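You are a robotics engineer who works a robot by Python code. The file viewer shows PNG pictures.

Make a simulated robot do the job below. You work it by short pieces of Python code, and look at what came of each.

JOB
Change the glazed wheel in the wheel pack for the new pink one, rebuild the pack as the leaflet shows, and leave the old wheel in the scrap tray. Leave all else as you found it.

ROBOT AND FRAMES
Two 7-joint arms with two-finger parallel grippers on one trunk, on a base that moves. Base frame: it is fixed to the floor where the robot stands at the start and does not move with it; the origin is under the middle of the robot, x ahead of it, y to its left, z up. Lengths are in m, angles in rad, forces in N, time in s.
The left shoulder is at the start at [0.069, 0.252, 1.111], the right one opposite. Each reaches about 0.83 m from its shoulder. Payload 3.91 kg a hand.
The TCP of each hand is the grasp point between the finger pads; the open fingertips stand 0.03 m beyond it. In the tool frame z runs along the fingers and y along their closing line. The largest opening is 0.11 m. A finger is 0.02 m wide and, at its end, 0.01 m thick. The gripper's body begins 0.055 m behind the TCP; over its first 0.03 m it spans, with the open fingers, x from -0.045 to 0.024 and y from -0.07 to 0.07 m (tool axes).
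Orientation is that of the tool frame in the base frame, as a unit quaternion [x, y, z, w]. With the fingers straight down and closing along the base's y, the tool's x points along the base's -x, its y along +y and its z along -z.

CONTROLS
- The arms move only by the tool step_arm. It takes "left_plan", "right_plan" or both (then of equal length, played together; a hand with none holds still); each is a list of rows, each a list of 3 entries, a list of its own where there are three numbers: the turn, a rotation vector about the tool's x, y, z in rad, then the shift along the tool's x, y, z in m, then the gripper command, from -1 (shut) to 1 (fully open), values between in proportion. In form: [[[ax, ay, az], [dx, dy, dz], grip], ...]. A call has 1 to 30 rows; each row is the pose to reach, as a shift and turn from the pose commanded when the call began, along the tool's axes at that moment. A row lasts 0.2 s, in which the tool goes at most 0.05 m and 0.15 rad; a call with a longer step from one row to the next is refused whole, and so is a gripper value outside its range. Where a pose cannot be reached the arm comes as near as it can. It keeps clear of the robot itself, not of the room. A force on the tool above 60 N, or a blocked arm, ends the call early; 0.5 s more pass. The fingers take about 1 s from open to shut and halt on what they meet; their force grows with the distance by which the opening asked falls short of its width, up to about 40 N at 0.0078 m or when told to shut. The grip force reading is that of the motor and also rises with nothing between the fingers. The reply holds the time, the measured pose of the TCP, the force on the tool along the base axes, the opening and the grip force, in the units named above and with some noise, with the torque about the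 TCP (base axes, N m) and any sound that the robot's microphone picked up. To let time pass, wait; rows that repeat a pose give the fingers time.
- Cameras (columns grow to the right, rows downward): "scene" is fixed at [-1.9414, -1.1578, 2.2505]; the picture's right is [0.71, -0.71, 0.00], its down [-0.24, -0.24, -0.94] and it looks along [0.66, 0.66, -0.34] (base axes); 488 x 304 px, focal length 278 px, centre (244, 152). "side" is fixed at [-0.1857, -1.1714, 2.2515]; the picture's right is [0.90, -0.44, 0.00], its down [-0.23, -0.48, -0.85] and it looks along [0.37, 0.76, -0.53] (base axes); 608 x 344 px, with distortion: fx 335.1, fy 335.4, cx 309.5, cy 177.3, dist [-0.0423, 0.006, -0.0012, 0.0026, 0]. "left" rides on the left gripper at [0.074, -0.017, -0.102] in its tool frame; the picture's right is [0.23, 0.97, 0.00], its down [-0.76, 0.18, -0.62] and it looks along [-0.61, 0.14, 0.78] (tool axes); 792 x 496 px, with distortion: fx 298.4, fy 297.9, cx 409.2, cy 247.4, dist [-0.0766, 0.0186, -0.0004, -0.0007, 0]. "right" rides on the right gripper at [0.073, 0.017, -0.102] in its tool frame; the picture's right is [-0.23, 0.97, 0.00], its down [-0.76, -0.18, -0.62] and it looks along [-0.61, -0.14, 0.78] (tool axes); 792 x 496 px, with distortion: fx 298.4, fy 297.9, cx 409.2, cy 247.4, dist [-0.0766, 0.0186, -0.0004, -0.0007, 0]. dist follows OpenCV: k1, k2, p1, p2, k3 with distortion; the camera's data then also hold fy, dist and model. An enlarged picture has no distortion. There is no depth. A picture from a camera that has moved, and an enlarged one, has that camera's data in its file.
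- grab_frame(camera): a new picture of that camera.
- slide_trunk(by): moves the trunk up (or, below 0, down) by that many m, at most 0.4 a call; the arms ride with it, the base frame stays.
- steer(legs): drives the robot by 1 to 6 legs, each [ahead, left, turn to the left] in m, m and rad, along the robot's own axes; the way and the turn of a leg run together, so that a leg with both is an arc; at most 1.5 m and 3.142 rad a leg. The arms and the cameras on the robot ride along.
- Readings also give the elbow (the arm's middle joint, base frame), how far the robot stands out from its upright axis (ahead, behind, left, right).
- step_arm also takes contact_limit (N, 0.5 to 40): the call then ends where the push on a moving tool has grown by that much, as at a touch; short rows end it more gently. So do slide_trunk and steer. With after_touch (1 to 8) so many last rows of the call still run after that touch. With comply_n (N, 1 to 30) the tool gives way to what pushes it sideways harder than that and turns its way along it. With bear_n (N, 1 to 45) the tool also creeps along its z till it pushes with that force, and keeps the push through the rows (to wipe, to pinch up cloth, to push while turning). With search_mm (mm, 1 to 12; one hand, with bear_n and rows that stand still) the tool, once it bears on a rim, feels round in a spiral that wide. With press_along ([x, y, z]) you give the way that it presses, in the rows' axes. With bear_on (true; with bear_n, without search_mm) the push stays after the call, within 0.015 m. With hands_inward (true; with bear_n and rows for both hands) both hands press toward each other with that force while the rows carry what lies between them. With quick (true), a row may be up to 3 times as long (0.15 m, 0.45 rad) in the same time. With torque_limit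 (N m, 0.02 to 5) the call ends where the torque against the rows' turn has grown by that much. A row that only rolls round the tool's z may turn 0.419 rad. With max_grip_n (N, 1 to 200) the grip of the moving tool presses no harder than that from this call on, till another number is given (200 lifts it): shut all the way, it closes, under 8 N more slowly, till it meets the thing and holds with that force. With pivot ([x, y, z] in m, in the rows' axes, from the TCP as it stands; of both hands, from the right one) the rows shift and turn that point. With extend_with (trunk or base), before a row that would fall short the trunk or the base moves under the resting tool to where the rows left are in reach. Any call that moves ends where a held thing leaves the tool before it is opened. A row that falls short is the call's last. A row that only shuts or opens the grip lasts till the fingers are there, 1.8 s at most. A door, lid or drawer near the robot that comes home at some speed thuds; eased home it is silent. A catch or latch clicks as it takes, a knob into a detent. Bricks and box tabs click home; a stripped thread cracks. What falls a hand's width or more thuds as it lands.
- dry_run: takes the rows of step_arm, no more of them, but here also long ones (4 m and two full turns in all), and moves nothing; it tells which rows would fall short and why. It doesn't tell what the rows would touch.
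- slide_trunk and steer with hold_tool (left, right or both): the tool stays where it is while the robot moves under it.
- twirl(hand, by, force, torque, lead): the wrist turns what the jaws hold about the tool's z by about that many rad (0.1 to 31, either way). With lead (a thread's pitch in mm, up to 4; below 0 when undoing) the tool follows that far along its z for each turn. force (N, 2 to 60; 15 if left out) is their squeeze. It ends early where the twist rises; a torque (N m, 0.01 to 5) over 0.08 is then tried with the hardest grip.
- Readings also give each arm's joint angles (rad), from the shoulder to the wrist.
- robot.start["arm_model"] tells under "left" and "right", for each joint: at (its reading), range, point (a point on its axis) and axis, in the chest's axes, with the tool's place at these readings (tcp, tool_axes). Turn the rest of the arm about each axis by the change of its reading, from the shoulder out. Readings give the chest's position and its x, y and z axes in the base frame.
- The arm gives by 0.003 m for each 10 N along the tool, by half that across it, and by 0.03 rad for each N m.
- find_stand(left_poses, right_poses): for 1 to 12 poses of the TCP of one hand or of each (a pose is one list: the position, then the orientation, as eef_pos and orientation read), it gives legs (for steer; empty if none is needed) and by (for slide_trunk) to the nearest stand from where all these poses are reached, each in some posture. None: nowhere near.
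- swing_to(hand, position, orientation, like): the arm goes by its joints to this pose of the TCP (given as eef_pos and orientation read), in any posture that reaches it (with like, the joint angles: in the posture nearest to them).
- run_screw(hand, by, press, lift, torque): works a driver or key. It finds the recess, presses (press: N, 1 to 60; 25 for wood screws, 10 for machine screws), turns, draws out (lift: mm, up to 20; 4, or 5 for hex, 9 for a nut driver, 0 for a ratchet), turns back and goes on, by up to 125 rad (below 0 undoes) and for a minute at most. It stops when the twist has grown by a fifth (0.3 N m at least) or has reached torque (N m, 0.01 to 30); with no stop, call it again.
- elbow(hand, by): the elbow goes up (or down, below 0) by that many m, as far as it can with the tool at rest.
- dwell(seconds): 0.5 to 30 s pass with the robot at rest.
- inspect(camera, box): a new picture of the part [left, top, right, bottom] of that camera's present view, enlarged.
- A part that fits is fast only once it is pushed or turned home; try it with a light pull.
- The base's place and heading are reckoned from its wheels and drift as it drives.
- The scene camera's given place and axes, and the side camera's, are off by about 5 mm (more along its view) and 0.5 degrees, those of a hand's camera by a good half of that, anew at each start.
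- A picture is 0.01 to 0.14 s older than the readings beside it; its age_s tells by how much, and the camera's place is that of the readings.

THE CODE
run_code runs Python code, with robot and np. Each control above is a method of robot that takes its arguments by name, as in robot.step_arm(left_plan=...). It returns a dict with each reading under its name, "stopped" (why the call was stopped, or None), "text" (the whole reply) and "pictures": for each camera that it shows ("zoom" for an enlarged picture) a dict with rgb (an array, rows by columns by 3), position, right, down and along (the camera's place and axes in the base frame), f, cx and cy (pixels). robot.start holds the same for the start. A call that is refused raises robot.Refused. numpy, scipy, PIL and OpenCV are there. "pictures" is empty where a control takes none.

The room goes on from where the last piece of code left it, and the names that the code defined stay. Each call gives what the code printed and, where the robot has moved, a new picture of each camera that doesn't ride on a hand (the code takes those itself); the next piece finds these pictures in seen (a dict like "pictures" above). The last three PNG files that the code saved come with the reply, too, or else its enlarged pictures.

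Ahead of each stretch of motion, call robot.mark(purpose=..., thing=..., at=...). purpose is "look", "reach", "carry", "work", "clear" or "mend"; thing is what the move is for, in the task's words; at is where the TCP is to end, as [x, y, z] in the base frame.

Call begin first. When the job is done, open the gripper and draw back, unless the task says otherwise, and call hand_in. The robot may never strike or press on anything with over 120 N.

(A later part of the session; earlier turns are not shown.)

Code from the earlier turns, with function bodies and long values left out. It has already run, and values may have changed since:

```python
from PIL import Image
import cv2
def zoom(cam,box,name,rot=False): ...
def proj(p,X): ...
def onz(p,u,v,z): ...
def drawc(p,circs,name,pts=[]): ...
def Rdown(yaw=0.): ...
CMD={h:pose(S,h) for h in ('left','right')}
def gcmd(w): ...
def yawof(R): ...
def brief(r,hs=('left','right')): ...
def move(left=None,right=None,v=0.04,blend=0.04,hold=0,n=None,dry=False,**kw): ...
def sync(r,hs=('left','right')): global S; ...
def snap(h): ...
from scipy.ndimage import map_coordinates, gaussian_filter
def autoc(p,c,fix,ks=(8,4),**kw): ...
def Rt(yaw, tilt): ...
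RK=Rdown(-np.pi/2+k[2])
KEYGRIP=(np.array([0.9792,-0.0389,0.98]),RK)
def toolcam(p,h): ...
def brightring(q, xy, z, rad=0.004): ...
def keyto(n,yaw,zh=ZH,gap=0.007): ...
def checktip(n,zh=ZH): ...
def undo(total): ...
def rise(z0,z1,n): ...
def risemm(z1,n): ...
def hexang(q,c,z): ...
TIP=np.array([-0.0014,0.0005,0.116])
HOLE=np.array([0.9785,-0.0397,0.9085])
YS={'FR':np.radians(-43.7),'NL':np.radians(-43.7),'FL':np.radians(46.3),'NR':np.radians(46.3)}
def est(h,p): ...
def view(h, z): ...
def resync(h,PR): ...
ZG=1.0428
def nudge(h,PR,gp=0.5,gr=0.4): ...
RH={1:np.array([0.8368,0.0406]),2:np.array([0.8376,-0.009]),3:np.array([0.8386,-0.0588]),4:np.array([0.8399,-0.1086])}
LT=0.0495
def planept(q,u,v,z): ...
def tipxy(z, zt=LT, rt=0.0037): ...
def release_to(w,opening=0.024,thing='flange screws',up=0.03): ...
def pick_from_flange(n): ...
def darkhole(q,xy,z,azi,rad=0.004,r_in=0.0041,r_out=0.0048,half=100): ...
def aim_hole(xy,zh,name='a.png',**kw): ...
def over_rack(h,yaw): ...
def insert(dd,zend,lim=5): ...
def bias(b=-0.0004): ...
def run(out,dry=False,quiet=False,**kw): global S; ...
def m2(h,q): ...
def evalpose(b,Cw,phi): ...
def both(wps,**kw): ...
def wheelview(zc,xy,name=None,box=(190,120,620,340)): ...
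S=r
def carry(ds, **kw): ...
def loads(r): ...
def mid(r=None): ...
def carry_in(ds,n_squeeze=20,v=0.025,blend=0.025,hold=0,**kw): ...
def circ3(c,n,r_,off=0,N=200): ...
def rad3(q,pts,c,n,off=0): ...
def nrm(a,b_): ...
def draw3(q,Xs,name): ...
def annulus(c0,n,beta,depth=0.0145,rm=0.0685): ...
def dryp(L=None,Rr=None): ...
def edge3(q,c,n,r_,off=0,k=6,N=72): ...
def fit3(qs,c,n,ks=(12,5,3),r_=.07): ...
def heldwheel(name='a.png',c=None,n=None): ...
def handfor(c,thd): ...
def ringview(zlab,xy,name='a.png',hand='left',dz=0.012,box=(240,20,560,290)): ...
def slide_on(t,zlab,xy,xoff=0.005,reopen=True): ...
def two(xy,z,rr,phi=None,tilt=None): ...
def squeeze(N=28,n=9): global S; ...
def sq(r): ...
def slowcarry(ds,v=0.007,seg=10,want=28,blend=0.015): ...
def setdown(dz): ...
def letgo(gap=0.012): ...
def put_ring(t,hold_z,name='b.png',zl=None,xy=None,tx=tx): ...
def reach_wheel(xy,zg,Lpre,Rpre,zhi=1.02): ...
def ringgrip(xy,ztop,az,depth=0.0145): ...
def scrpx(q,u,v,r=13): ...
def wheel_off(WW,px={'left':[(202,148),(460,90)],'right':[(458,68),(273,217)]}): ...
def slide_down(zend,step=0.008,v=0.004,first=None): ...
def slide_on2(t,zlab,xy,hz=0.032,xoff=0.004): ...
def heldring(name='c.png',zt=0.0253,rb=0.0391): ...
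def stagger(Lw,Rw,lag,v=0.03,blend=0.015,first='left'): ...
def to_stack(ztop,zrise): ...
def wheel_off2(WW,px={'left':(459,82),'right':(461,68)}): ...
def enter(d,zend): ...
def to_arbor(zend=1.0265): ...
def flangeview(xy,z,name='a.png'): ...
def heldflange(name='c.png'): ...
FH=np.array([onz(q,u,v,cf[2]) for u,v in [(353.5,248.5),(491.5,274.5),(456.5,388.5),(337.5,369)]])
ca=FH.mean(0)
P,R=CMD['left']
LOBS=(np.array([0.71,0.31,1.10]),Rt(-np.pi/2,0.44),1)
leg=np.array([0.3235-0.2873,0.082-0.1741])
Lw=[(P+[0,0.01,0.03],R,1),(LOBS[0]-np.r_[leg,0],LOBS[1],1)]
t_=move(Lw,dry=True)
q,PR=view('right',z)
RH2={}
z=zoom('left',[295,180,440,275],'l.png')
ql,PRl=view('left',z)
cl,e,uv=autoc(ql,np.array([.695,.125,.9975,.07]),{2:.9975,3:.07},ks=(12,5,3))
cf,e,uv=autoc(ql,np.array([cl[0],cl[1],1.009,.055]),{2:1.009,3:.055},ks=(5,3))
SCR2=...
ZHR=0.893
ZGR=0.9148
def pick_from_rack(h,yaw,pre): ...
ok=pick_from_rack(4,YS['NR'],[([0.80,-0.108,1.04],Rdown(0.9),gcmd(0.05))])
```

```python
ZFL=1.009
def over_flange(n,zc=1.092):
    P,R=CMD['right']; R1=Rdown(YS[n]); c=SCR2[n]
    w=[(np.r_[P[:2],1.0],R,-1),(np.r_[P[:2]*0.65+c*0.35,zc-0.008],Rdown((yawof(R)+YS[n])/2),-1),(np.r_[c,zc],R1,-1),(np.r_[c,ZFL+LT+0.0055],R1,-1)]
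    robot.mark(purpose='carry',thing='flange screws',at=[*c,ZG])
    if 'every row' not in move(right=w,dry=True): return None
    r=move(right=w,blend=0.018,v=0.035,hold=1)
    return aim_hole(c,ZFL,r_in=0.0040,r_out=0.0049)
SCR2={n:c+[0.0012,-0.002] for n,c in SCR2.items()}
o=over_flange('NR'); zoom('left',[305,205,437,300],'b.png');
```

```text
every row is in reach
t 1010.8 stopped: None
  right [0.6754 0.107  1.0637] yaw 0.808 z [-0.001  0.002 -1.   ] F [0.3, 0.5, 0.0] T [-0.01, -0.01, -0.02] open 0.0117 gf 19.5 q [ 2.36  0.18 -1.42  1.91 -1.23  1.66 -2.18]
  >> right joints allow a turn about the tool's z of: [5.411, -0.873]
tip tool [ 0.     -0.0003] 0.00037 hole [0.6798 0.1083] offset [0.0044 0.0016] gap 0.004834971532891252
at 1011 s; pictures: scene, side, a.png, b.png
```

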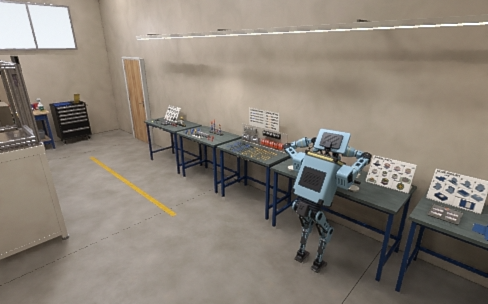

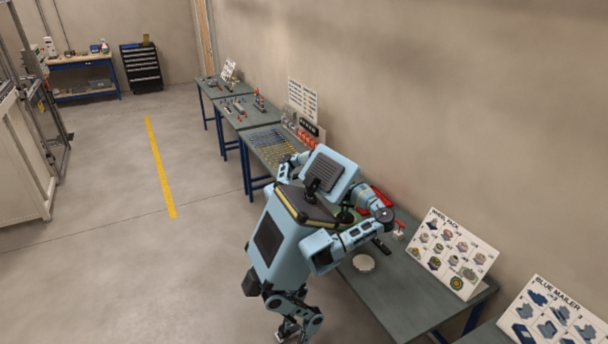

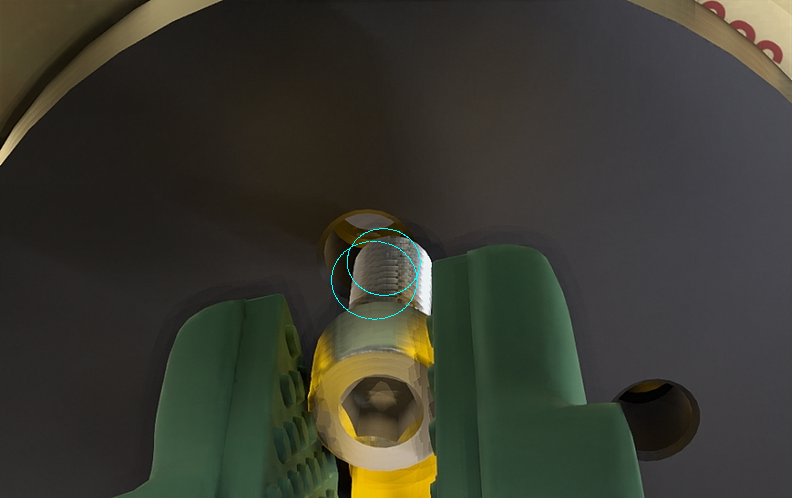

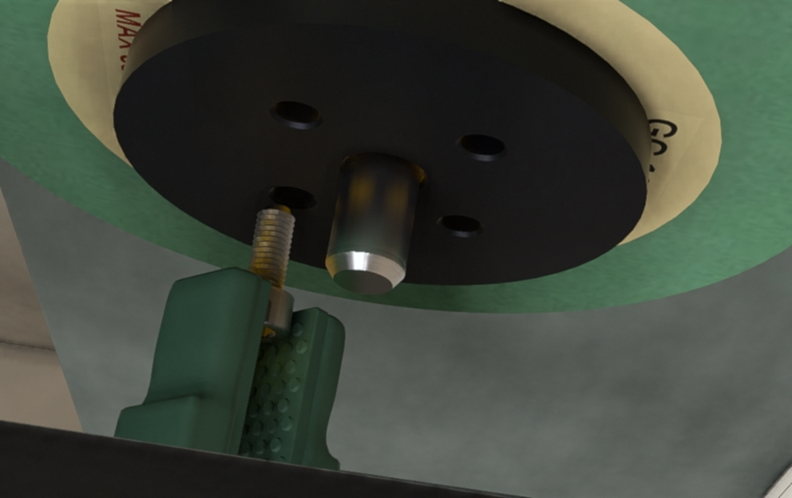

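```python
TIPS=np.array([-0.0008,0.0004,0.0495])
def enh(q):
    q=dict(q); q['rgb']=(255*np.clip(q['rgb']/110.,0,1)**0.7).astype(np.uint8); return q
def edgehole(q,xy,z,azi,r0,rad=0.005,a0=-100,a1=100,mask=None):
    im=np.log(gaussian_filter(q['rgb'].astype(float),(1.0,1.0,0))+6); t=azi+np.radians(np.linspace(a0,a1,60)); cs=np.c_[np.cos(t),np.sin(t)]
    def val(c,r_):
        uv=proj(q,np.c_[c+r_*cs,np.full(len(t),z)]); w=np.ones(len(t)) if mask is None else mask[np.clip(uv[:,1].astype(int),0,mask.shape[0]-1),np.clip(uv[:,0].astype(int),0,mask.shape[1]-1)]
        return np.stack([map_coordinates(im[...,k],[uv[:,1],uv[:,0]],order=1,mode='nearest') for k in range(3)],-1),w
    def sc(c):
        (a,w),(b_,w2)=val(c,r0+0.0002),val(c,r0-0.0002); return np.sum(np.clip(np.linalg.norm(a-b_,axis=1),0,0.25)*w*w2)
    best=np.array(xy,float)
    for st,n in ((0.0003,int(rad/0.0003)),(0.00006,6)):
        best=max([best+st*np.array([i,j]) for i in range(-n,n+1) for j in range(-n,n+1)],key=sc)
    return best,sc(best)
snap('right'); z=zoom('right',[340,140,472,224],'a.png'); q,PR=view('right',z)
MASK=np.ones(z['rgb'].shape[:2]); cv2.fillPoly(MASK,[np.array([[345,250],[372,228],[420,226],[440,240],[545,236],[600,395],[625,395],[650,498],[130,498],[165,305],[290,285],[340,305]])],0)
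FRg=onz(q,655,420,ZFL)[:2]
for r0 in (0.0046,0.0048,0.005,0.0052,0.0054,0.0056): print(r0,edgehole(q,FRg,ZFL,0,r0,rad=0.0012,a0=-180,a1=180,mask=MASK))
Image.fromarray(enh(q)['rgb']).save('a.png')
```

```text
0.0046 (array([0.6765, 0.143 ]), np.float64(10.1128574712906))
0.0048 (array([0.6769, 0.1429]), np.float64(10.064288436520052))
0.005 (array([0.677, 0.144]), np.float64(10.146753460977916))
0.0052 (array([0.677 , 0.1435]), np.float64(10.104407581240038))
0.0054 (array([0.677 , 0.1435]), np.float64(10.25))
0.0056 (array([0.6773, 0.1435]), np.float64(9.437639180959492))
at 1011 s; pictures: a.png
```

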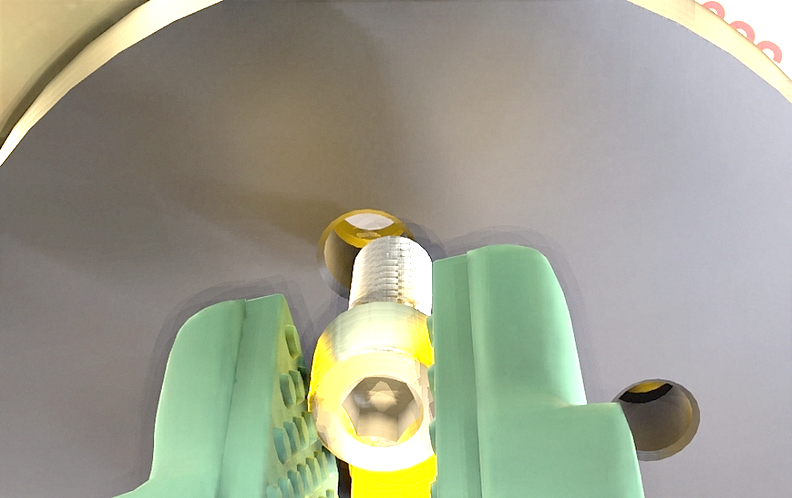

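```python
def aim_flange(n,guess,name='a.png',rad=0.004):
    snap('right'); z=zoom('right',[340,140,472,224],name); q,PR=view('right',z); tipw=PR[0]+PR[1]@TIPS
    a=q['position'][:2]-guess; c,s=edgehole(q,guess,ZFL,np.arctan2(a[1],a[0]),0.0053,rad=rad,a0=-120,a1=120,mask=MASK)
    drawc(enh(q),[np.r_[c,ZFL,.0053],np.r_[tipw,.0037]],name); print('hole',c,'score %.1f'%s,'offset',c-tipw[:2],'gap %.4f'%(tipw[2]-ZFL)); return c-tipw[:2],c,q
dd,c,q=aim_flange('NR',np.array([0.678,0.1065]),rad=0.002)
```

```text
hole [0.6777 0.106 ] score 10.0 offset [ 0.0022 -0.0018] gap 0.0048
at 1011 s; pictures: a.png
```

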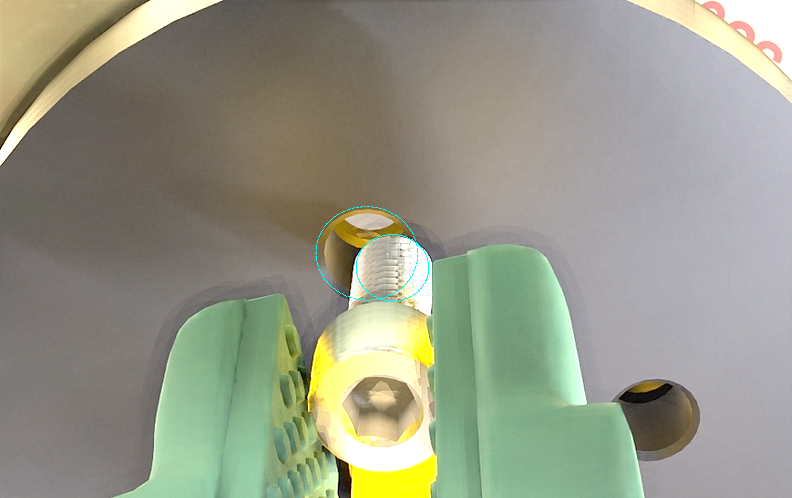

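```python
ok=insert(dd+[0.0002,0.0002],ZG,lim=4); print(ok); zoom('left',[305,205,437,300],'c.png');
```

```text
t 1013.1 stopped: stopped in row 9 (right hand): the force on the tool changed by as much as was asked; the commanded pose now lies on the row's line, as far along as the tool got
  right [0.6774 0.1066 1.0434] yaw 0.810 z [-0.003  0.003 -1.   ] F [-1.9, 2.0, 0.7] T [0.04, 0.05, -0.04] open 0.0117 gf 19.5 q [ 2.32  0.18 -1.45  1.93 -1.28  1.63 -2.18]
  >> right joints allow a turn about the tool's z of: [5.411, -0.873] | stopped in row 9 (right hand): the force on the tool changed by as much as was asked; the commanded pose now lies on the row's line, as far along as the tool got
True
at 1013 s; pictures: scene, side, b.png, c.png
```

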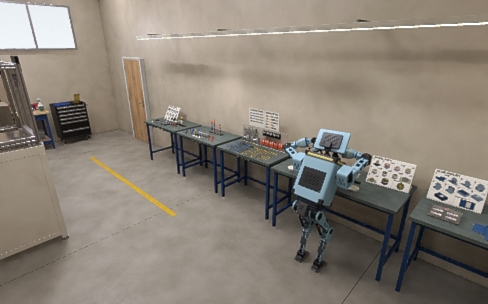

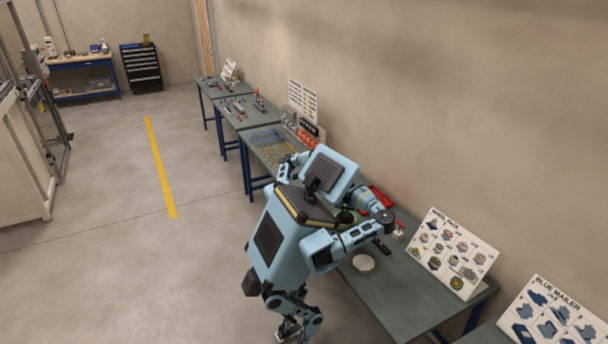

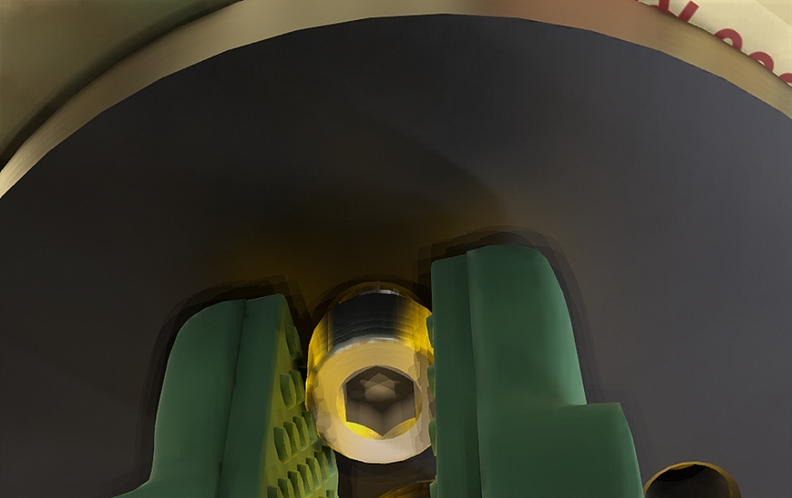

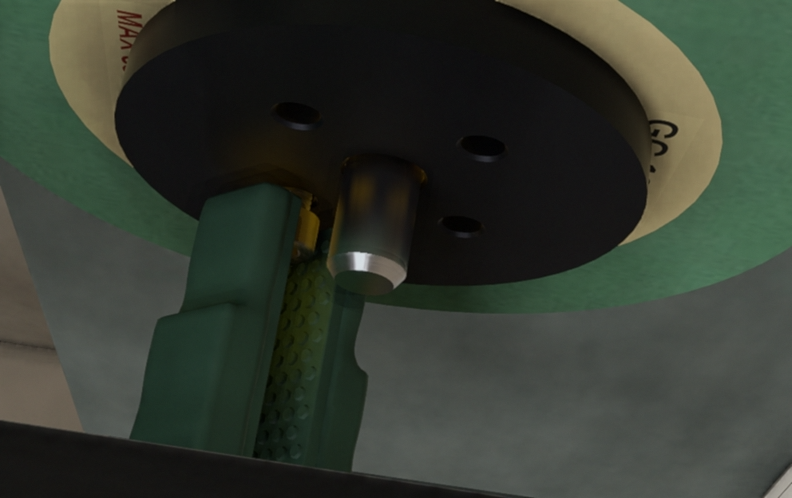

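```python
CC=np.array([0.6958,0.1256])
SCR2={n:CC+0.0262*np.array([np.cos(np.radians(a)),np.sin(np.radians(a))]) for n,a in (('FL',46.5),('NL',136.5),('NR',226.5),('FR',316.5))}
def from_flange(h,yaw):
    P,R=CMD['right']; g=gcmd(0.024)
    return [([P[0],P[1],1.082],R,g),(np.r_[P[:2]*0.35+RH2[h]*0.65,1.075],Rdown((yaw+yawof(R))/2),g)]
release_to(None)
RH2={h:c+[-0.001,0.0005] for h,c in RH2.items()}
ok=pick_from_rack(3,YS['FL'],from_flange(3,YS['FL'])); print(ok); zoom('left',[305,205,437,300],'b.png');
```

```text
every row is in reach
t 1016.5 stopped: None
  right [ 0.84   -0.0577  0.934 ] yaw 0.810 z [-0.003  0.001 -1.   ] F [-0.2, -0.6, 0.2] T [0.01, 0.01, 0.02] open 0.024 gf 0.1 q [ 2.09  0.58 -1.57  1.73 -1.55  1.58 -2.8 ]
  >> right joints allow a turn about the tool's z of: [5.76, -0.175]
head [ 0.8382 -0.058 ] offset [-0.0012 -0.0006]
head in tool [-0.0005  0.0001  0.0221] tcp [ 0.8391 -0.0587  0.9151]
t 1020.5 stopped: None
  right [ 0.8397 -0.0575  0.9366] yaw 0.810 z [ 0.  0. -1.] F [0.0, 0.3, -0.1] T [-0.02, 0.0, 0.01] open 0.0123 gf 20.1 q [ 2.09  0.58 -1.56  1.73 -1.55  1.59 -2.8 ]
  >> right joints allow a turn about the tool's z of: [5.76, -0.175]
tip [-0.0006 -0.0001  0.0495  0.0037] 3e-05
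True
at 1021 s; pictures: scene, side, x.png, c.png, b.png
```

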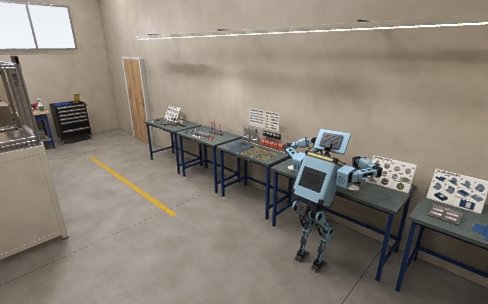

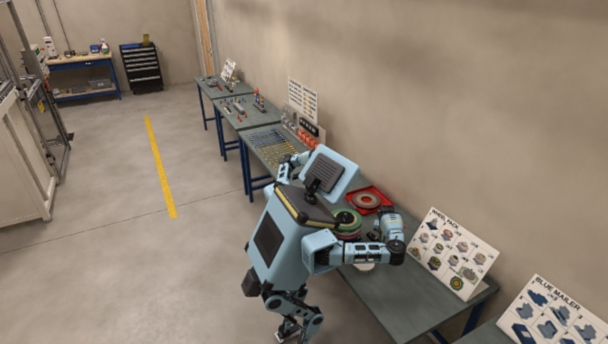

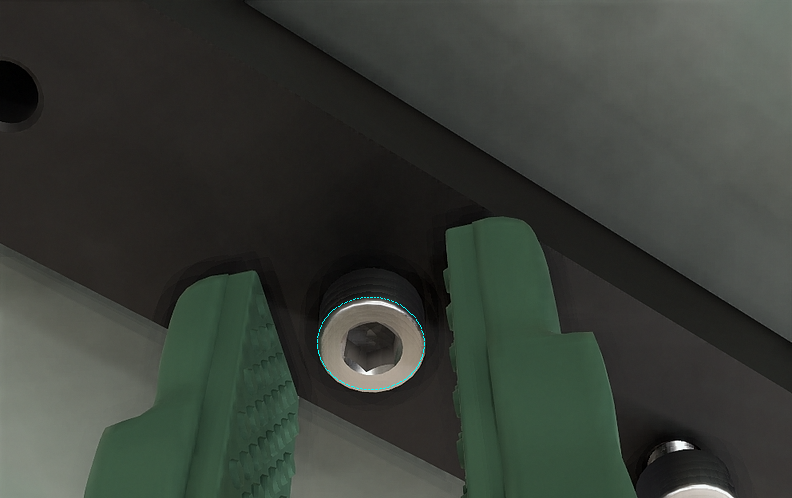

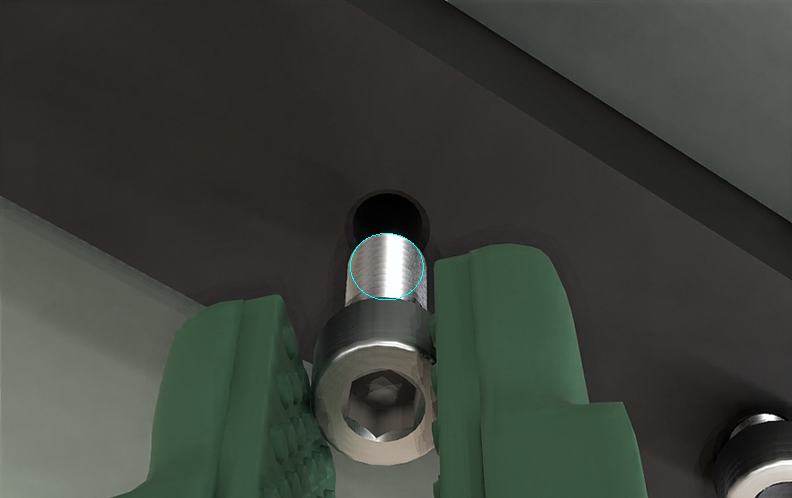

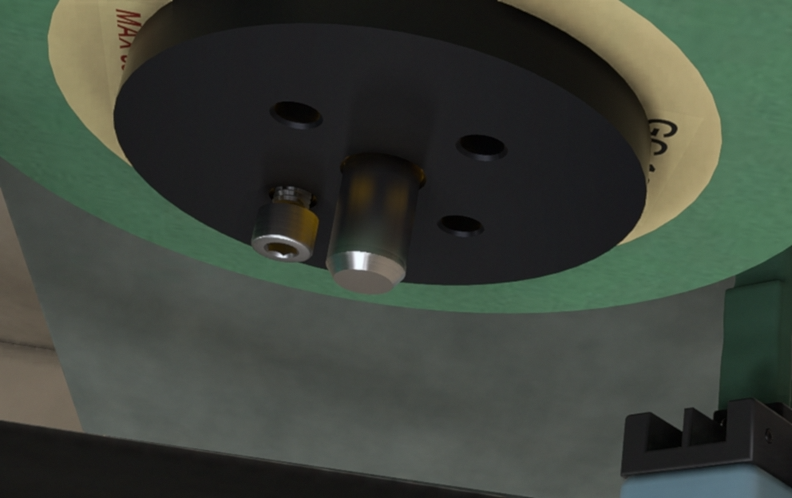

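```python
def over_flange(n,zc=1.092):
    P,R=CMD['right']; R1=Rdown(YS[n]); c=SCR2[n]-(R1@TIPS)[:2]
    w=[(np.r_[P[:2],1.0],R,-1),(np.r_[P[:2]*0.65+c*0.35,zc-0.004],Rdown((yawof(R)+YS[n])/2),-1),(np.r_[c,zc],R1,-1),(np.r_[c,ZFL+LT+0.0055],R1,-1)]
    robot.mark(purpose='carry',thing='flange screws',at=[*c,ZG])
    if 'every row' not in move(right=w,dry=True): return None
    r=move(right=w,blend=0.018,v=0.035,hold=1)
    return aim_flange(n,SCR2[n],rad=0.0025)
TIPS=np.array([-0.0006,-0.0001,0.0495])
dd,c,q=over_flange('FL'); zoom('left',[305,205,437,300],'b.png');
```

```text
every row is in reach
t 1023.6 stopped: None
  right [0.7122 0.146  1.0642] yaw 0.810 z [ 0.  0. -1.] F [-0.3, 0.5, 0.1] T [0.0, 0.0, 0.04] open 0.0123 gf 20.1 q [ 2.34  0.06 -1.44  1.69 -1.28  1.68 -2.29]
  >> right joints allow a turn about the tool's z of: [4.712, -0.698]
hole [0.714  0.1433] score 12.1 offset [ 0.0011 -0.0031] gap 0.0054
at 1024 s; pictures: scene, side, a.png, b.png
```

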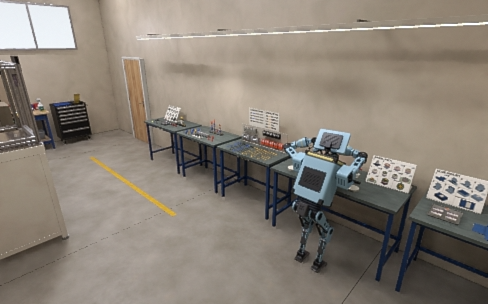

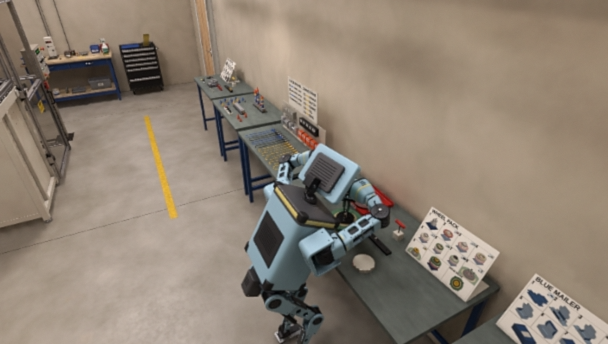

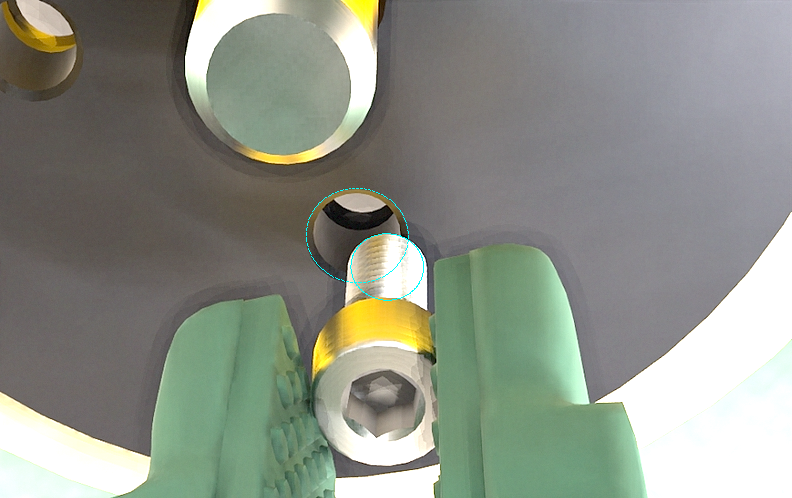

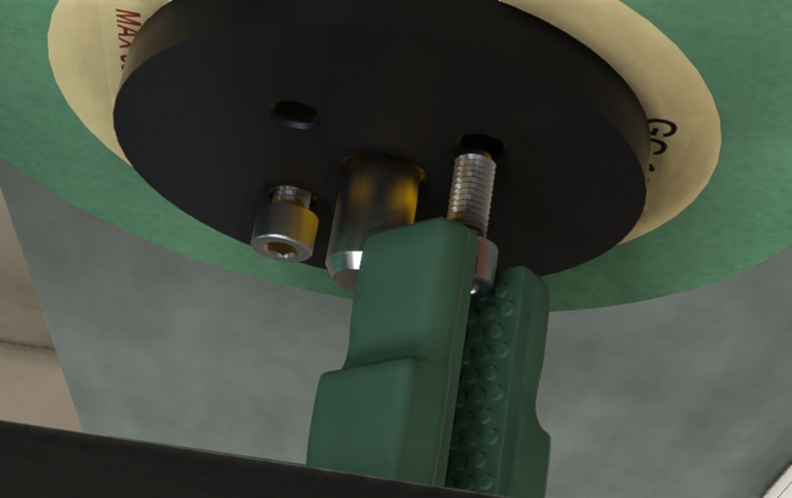

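```python
ok=insert(dd*0.94,ZG,lim=4); print(ok)
if ok:
    release_to(None)
    ok=pick_from_rack(2,YS['NL'],from_flange(2,YS['NL'])); print(ok); zoom('left',[305,205,437,300],'b.png');
```

```text
t 1025.8 stopped: stopped in row 8 (right hand): the force on the tool changed by as much as was asked; the commanded pose now lies on the row's line, as far along as the tool got
  right [0.7127 0.1416 1.044 ] yaw 0.810 z [-0.002  0.004 -1.   ] F [-1.6, 1.5, 0.2] T [0.05, 0.09, 0.03] open 0.0123 gf 19.1 q [ 2.31  0.08 -1.46  1.72 -1.31  1.66 -2.28]
  >> right joints allow a turn about the tool's z of: [5.236, -0.698] | stopped in row 8 (right hand): the force on the tool changed by as much as was asked; the commanded pose now lies on the row's line, as far along as the tool got
True
every row is in reach
t 1030.5 stopped: None
  right [ 0.8376 -0.0078  0.9361] yaw -0.760 z [-0.004  0.001 -1.   ] F [0.4, -0.1, 0.5] T [0.0, -0.01, 0.02] open 0.024 gf 0.0 q [ 2.19  0.44 -1.7   1.66 -1.46  1.48 -1.17]
  >> right joints allow a turn about the tool's z of: [4.189, -1.745]
head [ 0.8377 -0.0077] offset [-0.0003  0.0002]
head in tool [-0.0001 -0.0022  0.021 ] tcp [ 0.8388 -0.0043  0.914 ]
t 1034.7 stopped: None
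  right [ 0.8368 -0.006   0.936 ] yaw -0.760 z [-0.004  0.001 -1.   ] F [0.1, -0.3, 0.0] T [0.0, 0.0, 0.0] open 0.0117 gf 17.6 q [ 2.21  0.44 -1.72  1.67 -1.45  1.47 -1.17]
  >> right joints allow a turn about the tool's z of: [4.189, -1.745]
tip [-0.0015 -0.0005  0.0495  0.0037] 1e-05
True
at 1035 s; pictures: scene, side, x.png, c.png, b.png
```

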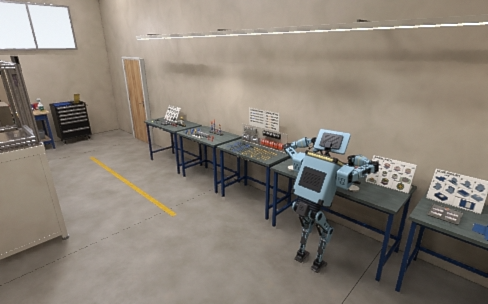

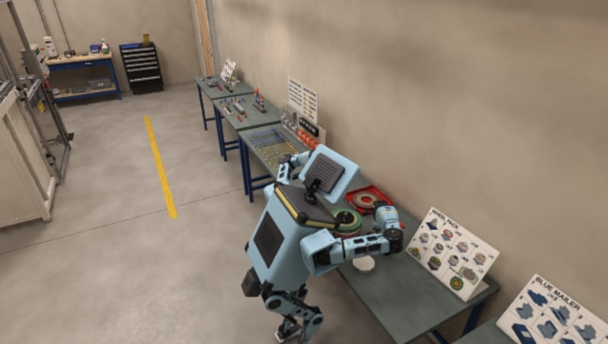

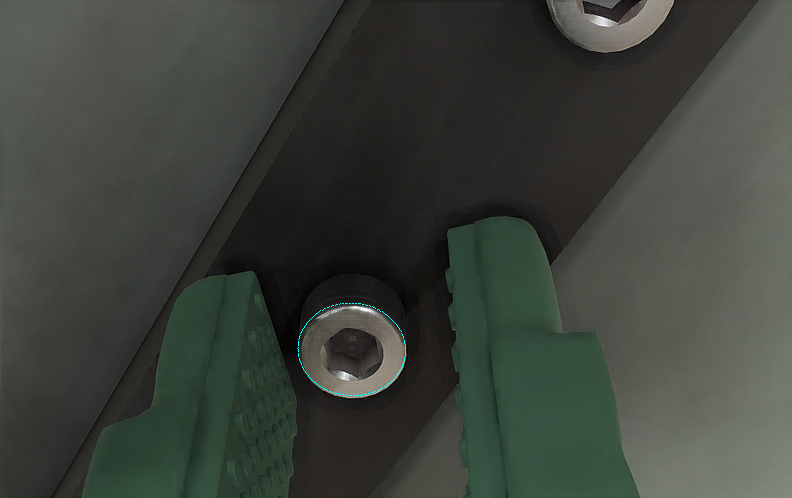

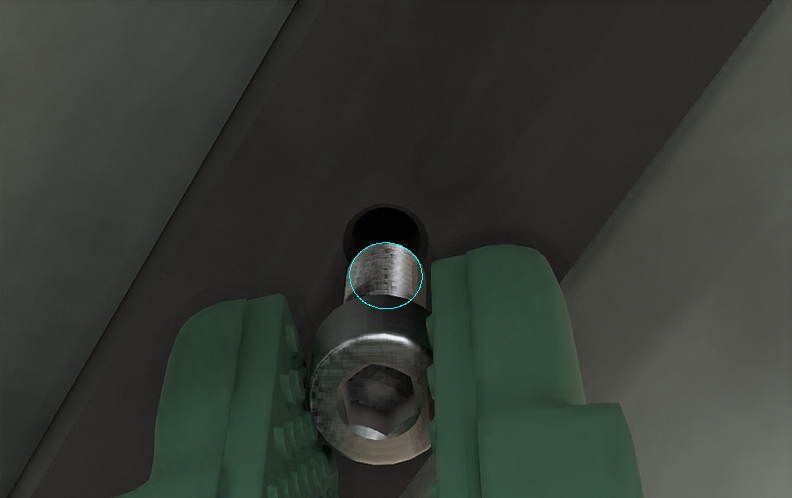

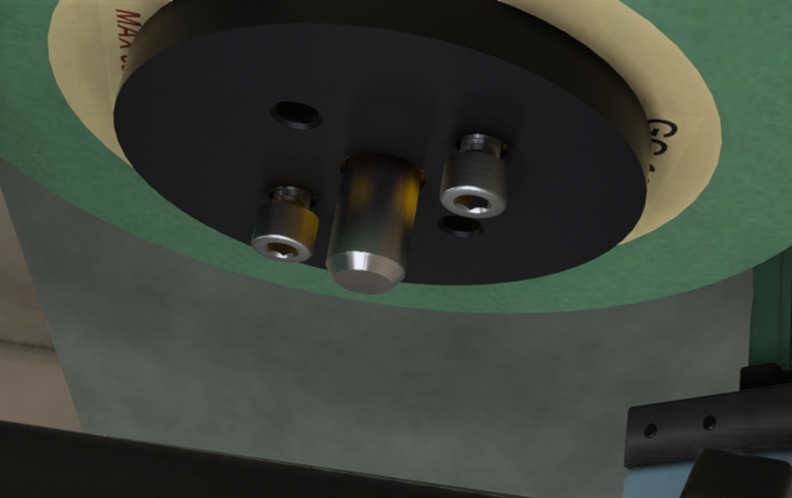

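```python
snap('right'); z=zoom('right',[340,140,472,224],'c.png'); ct,e,qq=tipxy(z,zt=0.0487); print(ct,e); TIPS=ct[:3].copy()
CC=np.array([0.6959,0.1250])
SCR2={n:CC+0.0262*np.array([np.cos(np.radians(a)),np.sin(np.radians(a))]) for n,a in (('FL',46.5),('NL',136.5),('NR',226.5),('FR',316.5))}
dd,c,q=over_flange('NL'); zoom('left',[305,205,437,300],'b.png');
```

```text
[-0.0012 -0.0004  0.0487  0.0037] 2e-05
every row is in reach
t 1037.5 stopped: None
  right [0.6761 0.1452 1.0648] yaw -0.760 z [-0.004  0.001 -1.   ] F [-0.1, 0.1, 0.2] T [-0.02, 0.02, 0.0] open 0.0119 gf 17.3 q [ 2.48  0.07 -1.52  1.8  -1.15  1.55 -0.65]
  >> right joints allow a turn about the tool's z of: [2.967, -2.443]
hole [0.6769 0.1418] score 8.8 offset [ 0.0008 -0.0023] gap 0.0074
at 1038 s; pictures: scene, side, c.png, a.png, b.png
```

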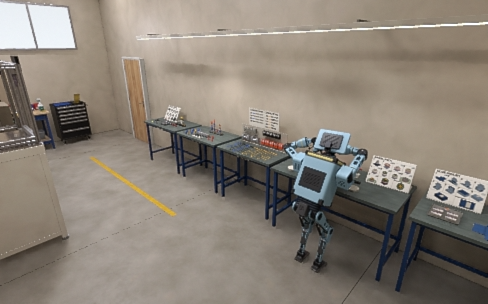

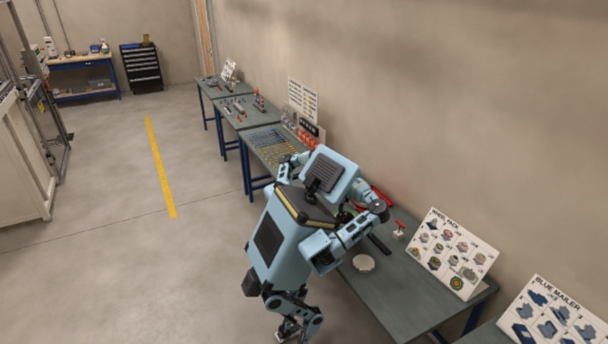

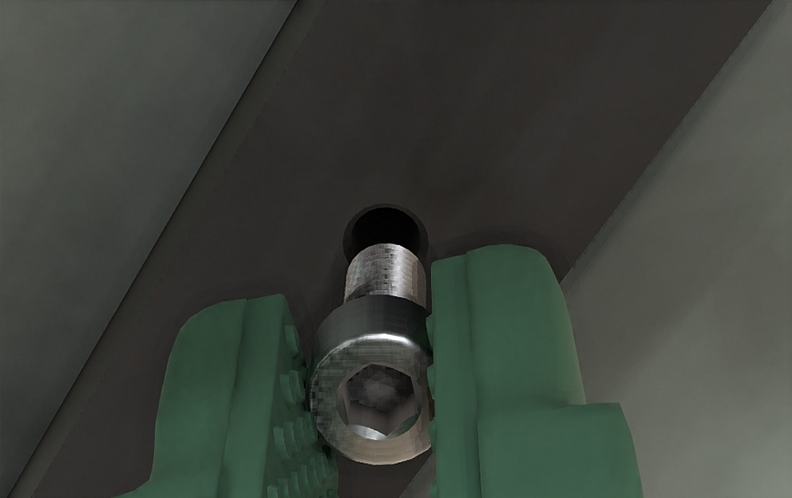

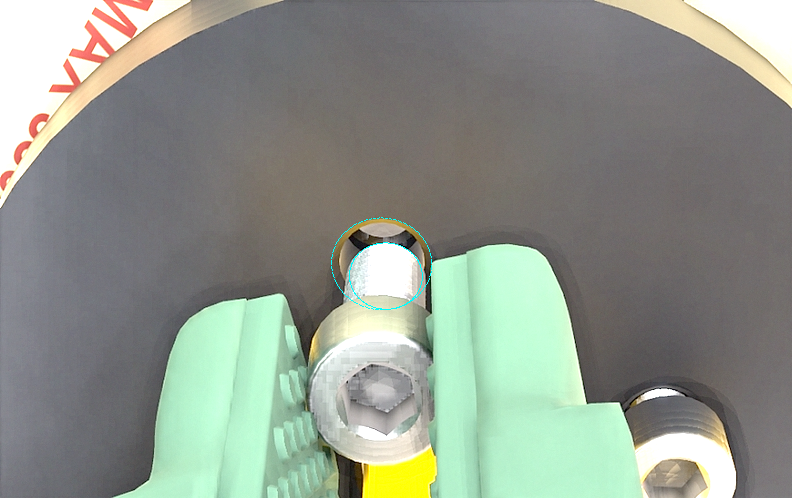

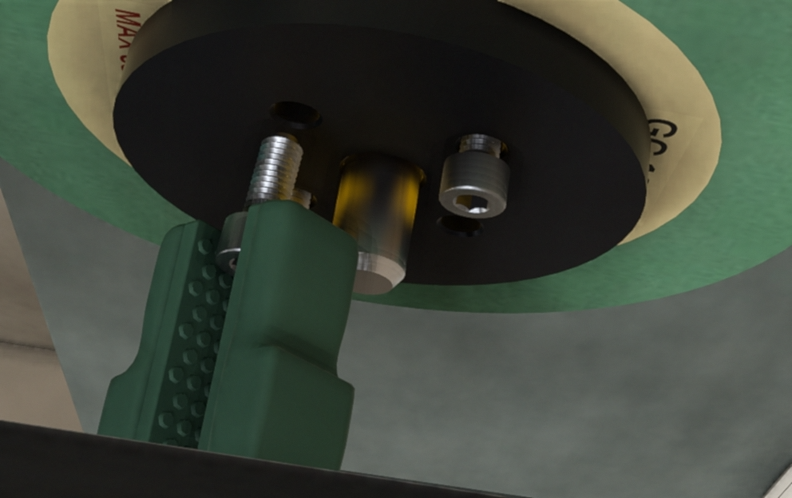

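```python
ok=insert(dd*0.96,ZG-0.0007,lim=4); print(ok)
if ok:
    release_to(None); y1=np.radians(-60)
    P,R=CMD['right']; g=gcmd(0.024)
    pre=[([P[0],P[1],1.082],R,g),(np.r_[RH2[1]+[-0.01,0.01],1.078],Rdown(y1),g)]
    ok=pick_from_rack(1,y1,pre); print(ok); zoom('left',[305,205,437,300],'b.png');
```

```text
t 1039.8 stopped: stopped in row 9 (right hand): the force on the tool changed by as much as was asked; the commanded pose now lies on the row's line, as far along as the tool got
  right [0.6775 0.1435 1.0432] yaw -0.760 z [-0.006 -0.004 -1.   ] F [-2.2, -2.7, 1.5] T [-0.03, 0.03, 0.01] open 0.0117 gf 17.8 q [ 2.44  0.08 -1.55  1.82 -1.19  1.52 -0.64]
  >> right joints allow a turn about the tool's z of: [3.316, -2.443] | stopped in row 9 (right hand): the force on the tool changed by as much as was asked; the commanded pose now lies on the row's line, as far along as the tool got
True
every row is in reach
t 1043.2 stopped: None
  right [0.8376 0.044  0.9343] yaw -1.047 z [-0.002  0.001 -1.   ] F [0.6, 0.3, 0.3] T [-0.01, 0.01, -0.01] open 0.0236 gf 0.1 q [ 2.22  0.29 -1.75  1.57 -1.42  1.44 -0.84]
  >> right joints allow a turn about the tool's z of: [4.189, -2.094]
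head [0.8365 0.0428] offset [-0.0014 -0.0014]
head in tool [-0.0003  0.0007  0.0225] tcp [0.8359 0.0431 0.9155]
t 1047.5 stopped: None
  right [0.8366 0.0423 0.938 ] yaw -1.045 z [-0.001 -0.002 -1.   ] F [0.4, 0.3, 0.5] T [0.04, -0.01, -0.04] open 0.012 gf 19.4 q [ 2.22  0.3  -1.74  1.58 -1.42  1.45 -0.84]
  >> right joints allow a turn about the tool's z of: [4.189, -2.094]
tip [-0.0005 -0.0003  0.0495  0.0037] 3e-05
True
at 1048 s; pictures: scene, side, x.png, c.png, b.png
```

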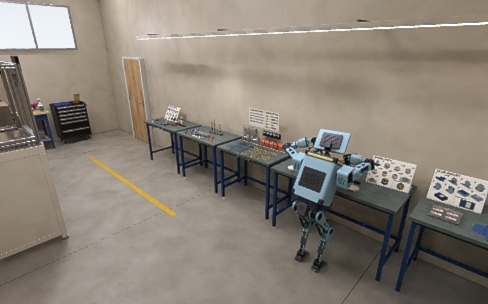

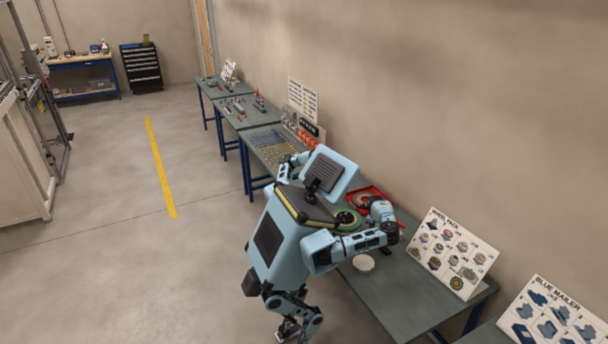

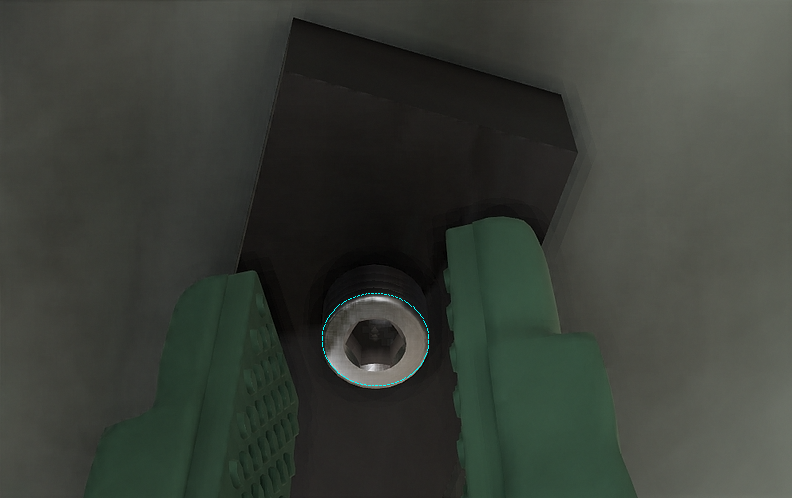

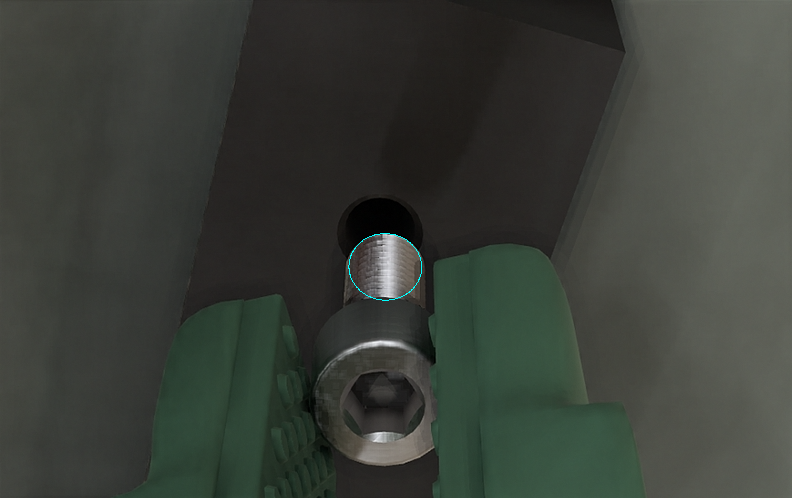

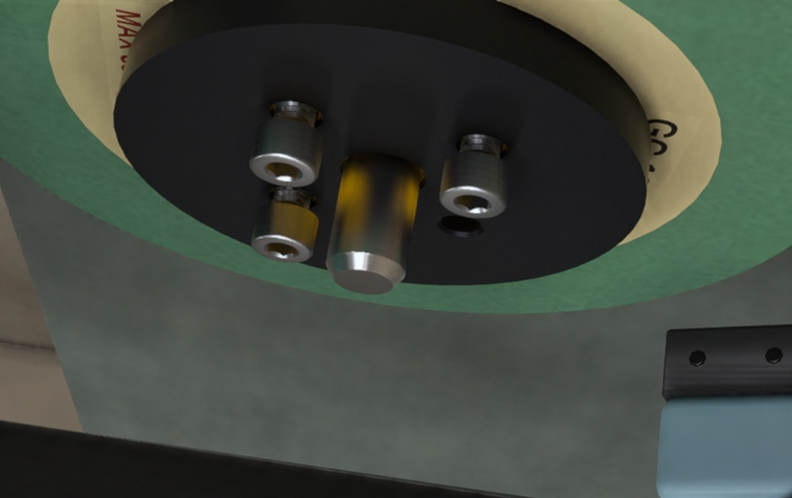

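```python
TIPS=np.array([-0.0006,-0.0003,0.0497])
dd,c,q=over_flange('FR'); zoom('left',[305,205,437,300],'b.png');
```

```text
every row is in reach
t 1049.9 stopped: None
  right [0.7159 0.1096 1.0632] yaw -0.764 z [ 0.002 -0.001 -1.   ] F [-0.3, 0.8, -0.9] T [-0.02, 0.02, 0.03] open 0.012 gf 19.4 q [ 2.45  0.18 -1.54  1.79 -1.19  1.58 -0.76]
  >> right joints allow a turn about the tool's z of: [4.014, -2.269]
hole [0.715  0.1062] score 8.7 offset [-0.0009 -0.0023] gap 0.0041
at 1050 s; pictures: scene, side, a.png, b.png
```

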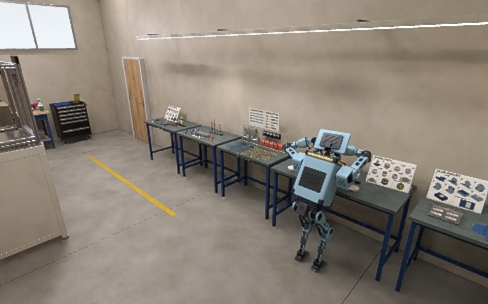

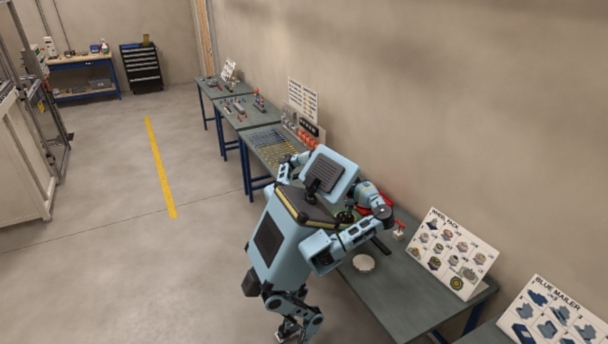

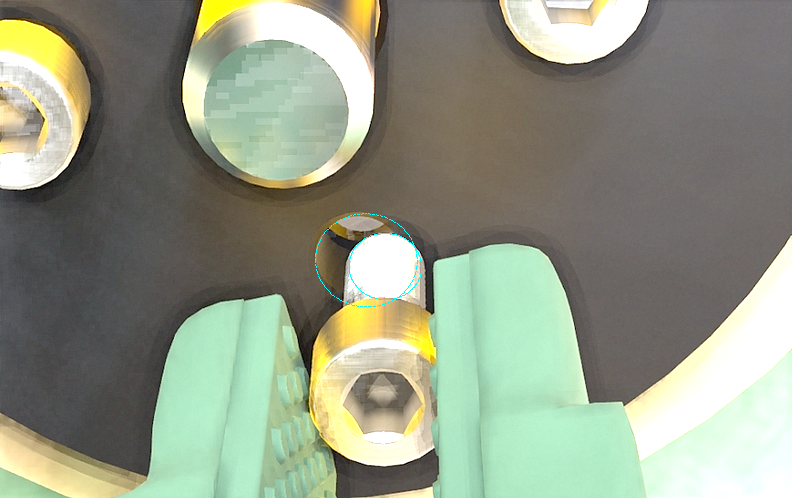

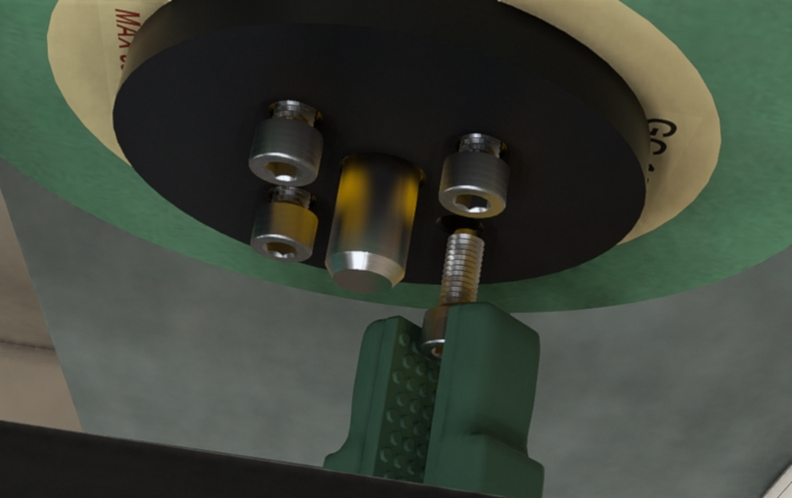

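```python
ok=insert(dd*0.98+[-0.0001,0.0001],ZG,lim=4); print(ok)
print(KEYGRIP,RK,TIP,HOLE)
if ok:
    release_to(None)
    P,R=CMD['right']; g=gcmd(0.05); KG=np.array(KEYGRIP[0] if isinstance(KEYGRIP,tuple) else KEYGRIP)
    robot.mark(purpose='reach',thing='hex key',at=KG.tolist())
    w=[([P[0],P[1],1.082],R,gcmd(0.024)),(np.array([0.88,0.015,1.08]),Rdown(-1.3),g),(np.r_[KG[:2],1.035],RK,g)]
    if 'every row' in move(right=w,dry=True):
        r=move(right=w,blend=0.025)
        p=snap('right'); Image.fromarray(p['rgb']).save('r.png')
        z=zoom('right',[290,110,530,300],'a.png'); zoom('left',[305,205,437,300],'b.png')
```

```text
t 1052.1 stopped: stopped in row 8 (right hand): the force on the tool changed by as much as was asked; the commanded pose now lies on the row's line, as far along as the tool got
  right [0.7149 0.1072 1.0439] yaw -0.764 z [ 0.002 -0.001 -1.   ] F [-0.4, -0.6, 0.6] T [-0.03, -0.03, -0.01] open 0.012 gf 19.1 q [ 2.42  0.19 -1.56  1.82 -1.22  1.56 -0.74]
  >> right joints allow a turn about the tool's z of: [4.014, -2.269] | stopped in row 8 (right hand): the force on the tool changed by as much as was asked; the commanded pose now lies on the row's line, as far along as the tool got
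True
(array([ 0.9792, -0.0389,  0.98  ]), array([[-0.0227,  0.9997,  0.    ],
       [ 0.9997,  0.0227,  0.    ],
       [ 0.    ,  0.    , -1.    ]])) [[-0.0227  0.9997  0.    ]
 [ 0.9997  0.0227  0.    ]
 [ 0.      0.     -1.    ]] [-0.0014  0.0005  0.116 ] [ 0.9785 -0.0397  0.9085]
every row is in reach
t 1055.5 stopped: None
  right [ 0.9774 -0.0389  1.0354] yaw -1.550 z [-0.001  0.001 -1.   ] F [-0.2, -0.1, 0.2] T [0.03, -0.01, -0.01] open 0.0496 gf 0.1 q [ 2.31  0.18 -1.7   0.82 -1.34  1.67 -0.95]
  >> right joints allow a turn about the tool's z of: [4.014, -1.92]
at 1055 s; pictures: scene, side, r.png, a.png, b.png
```

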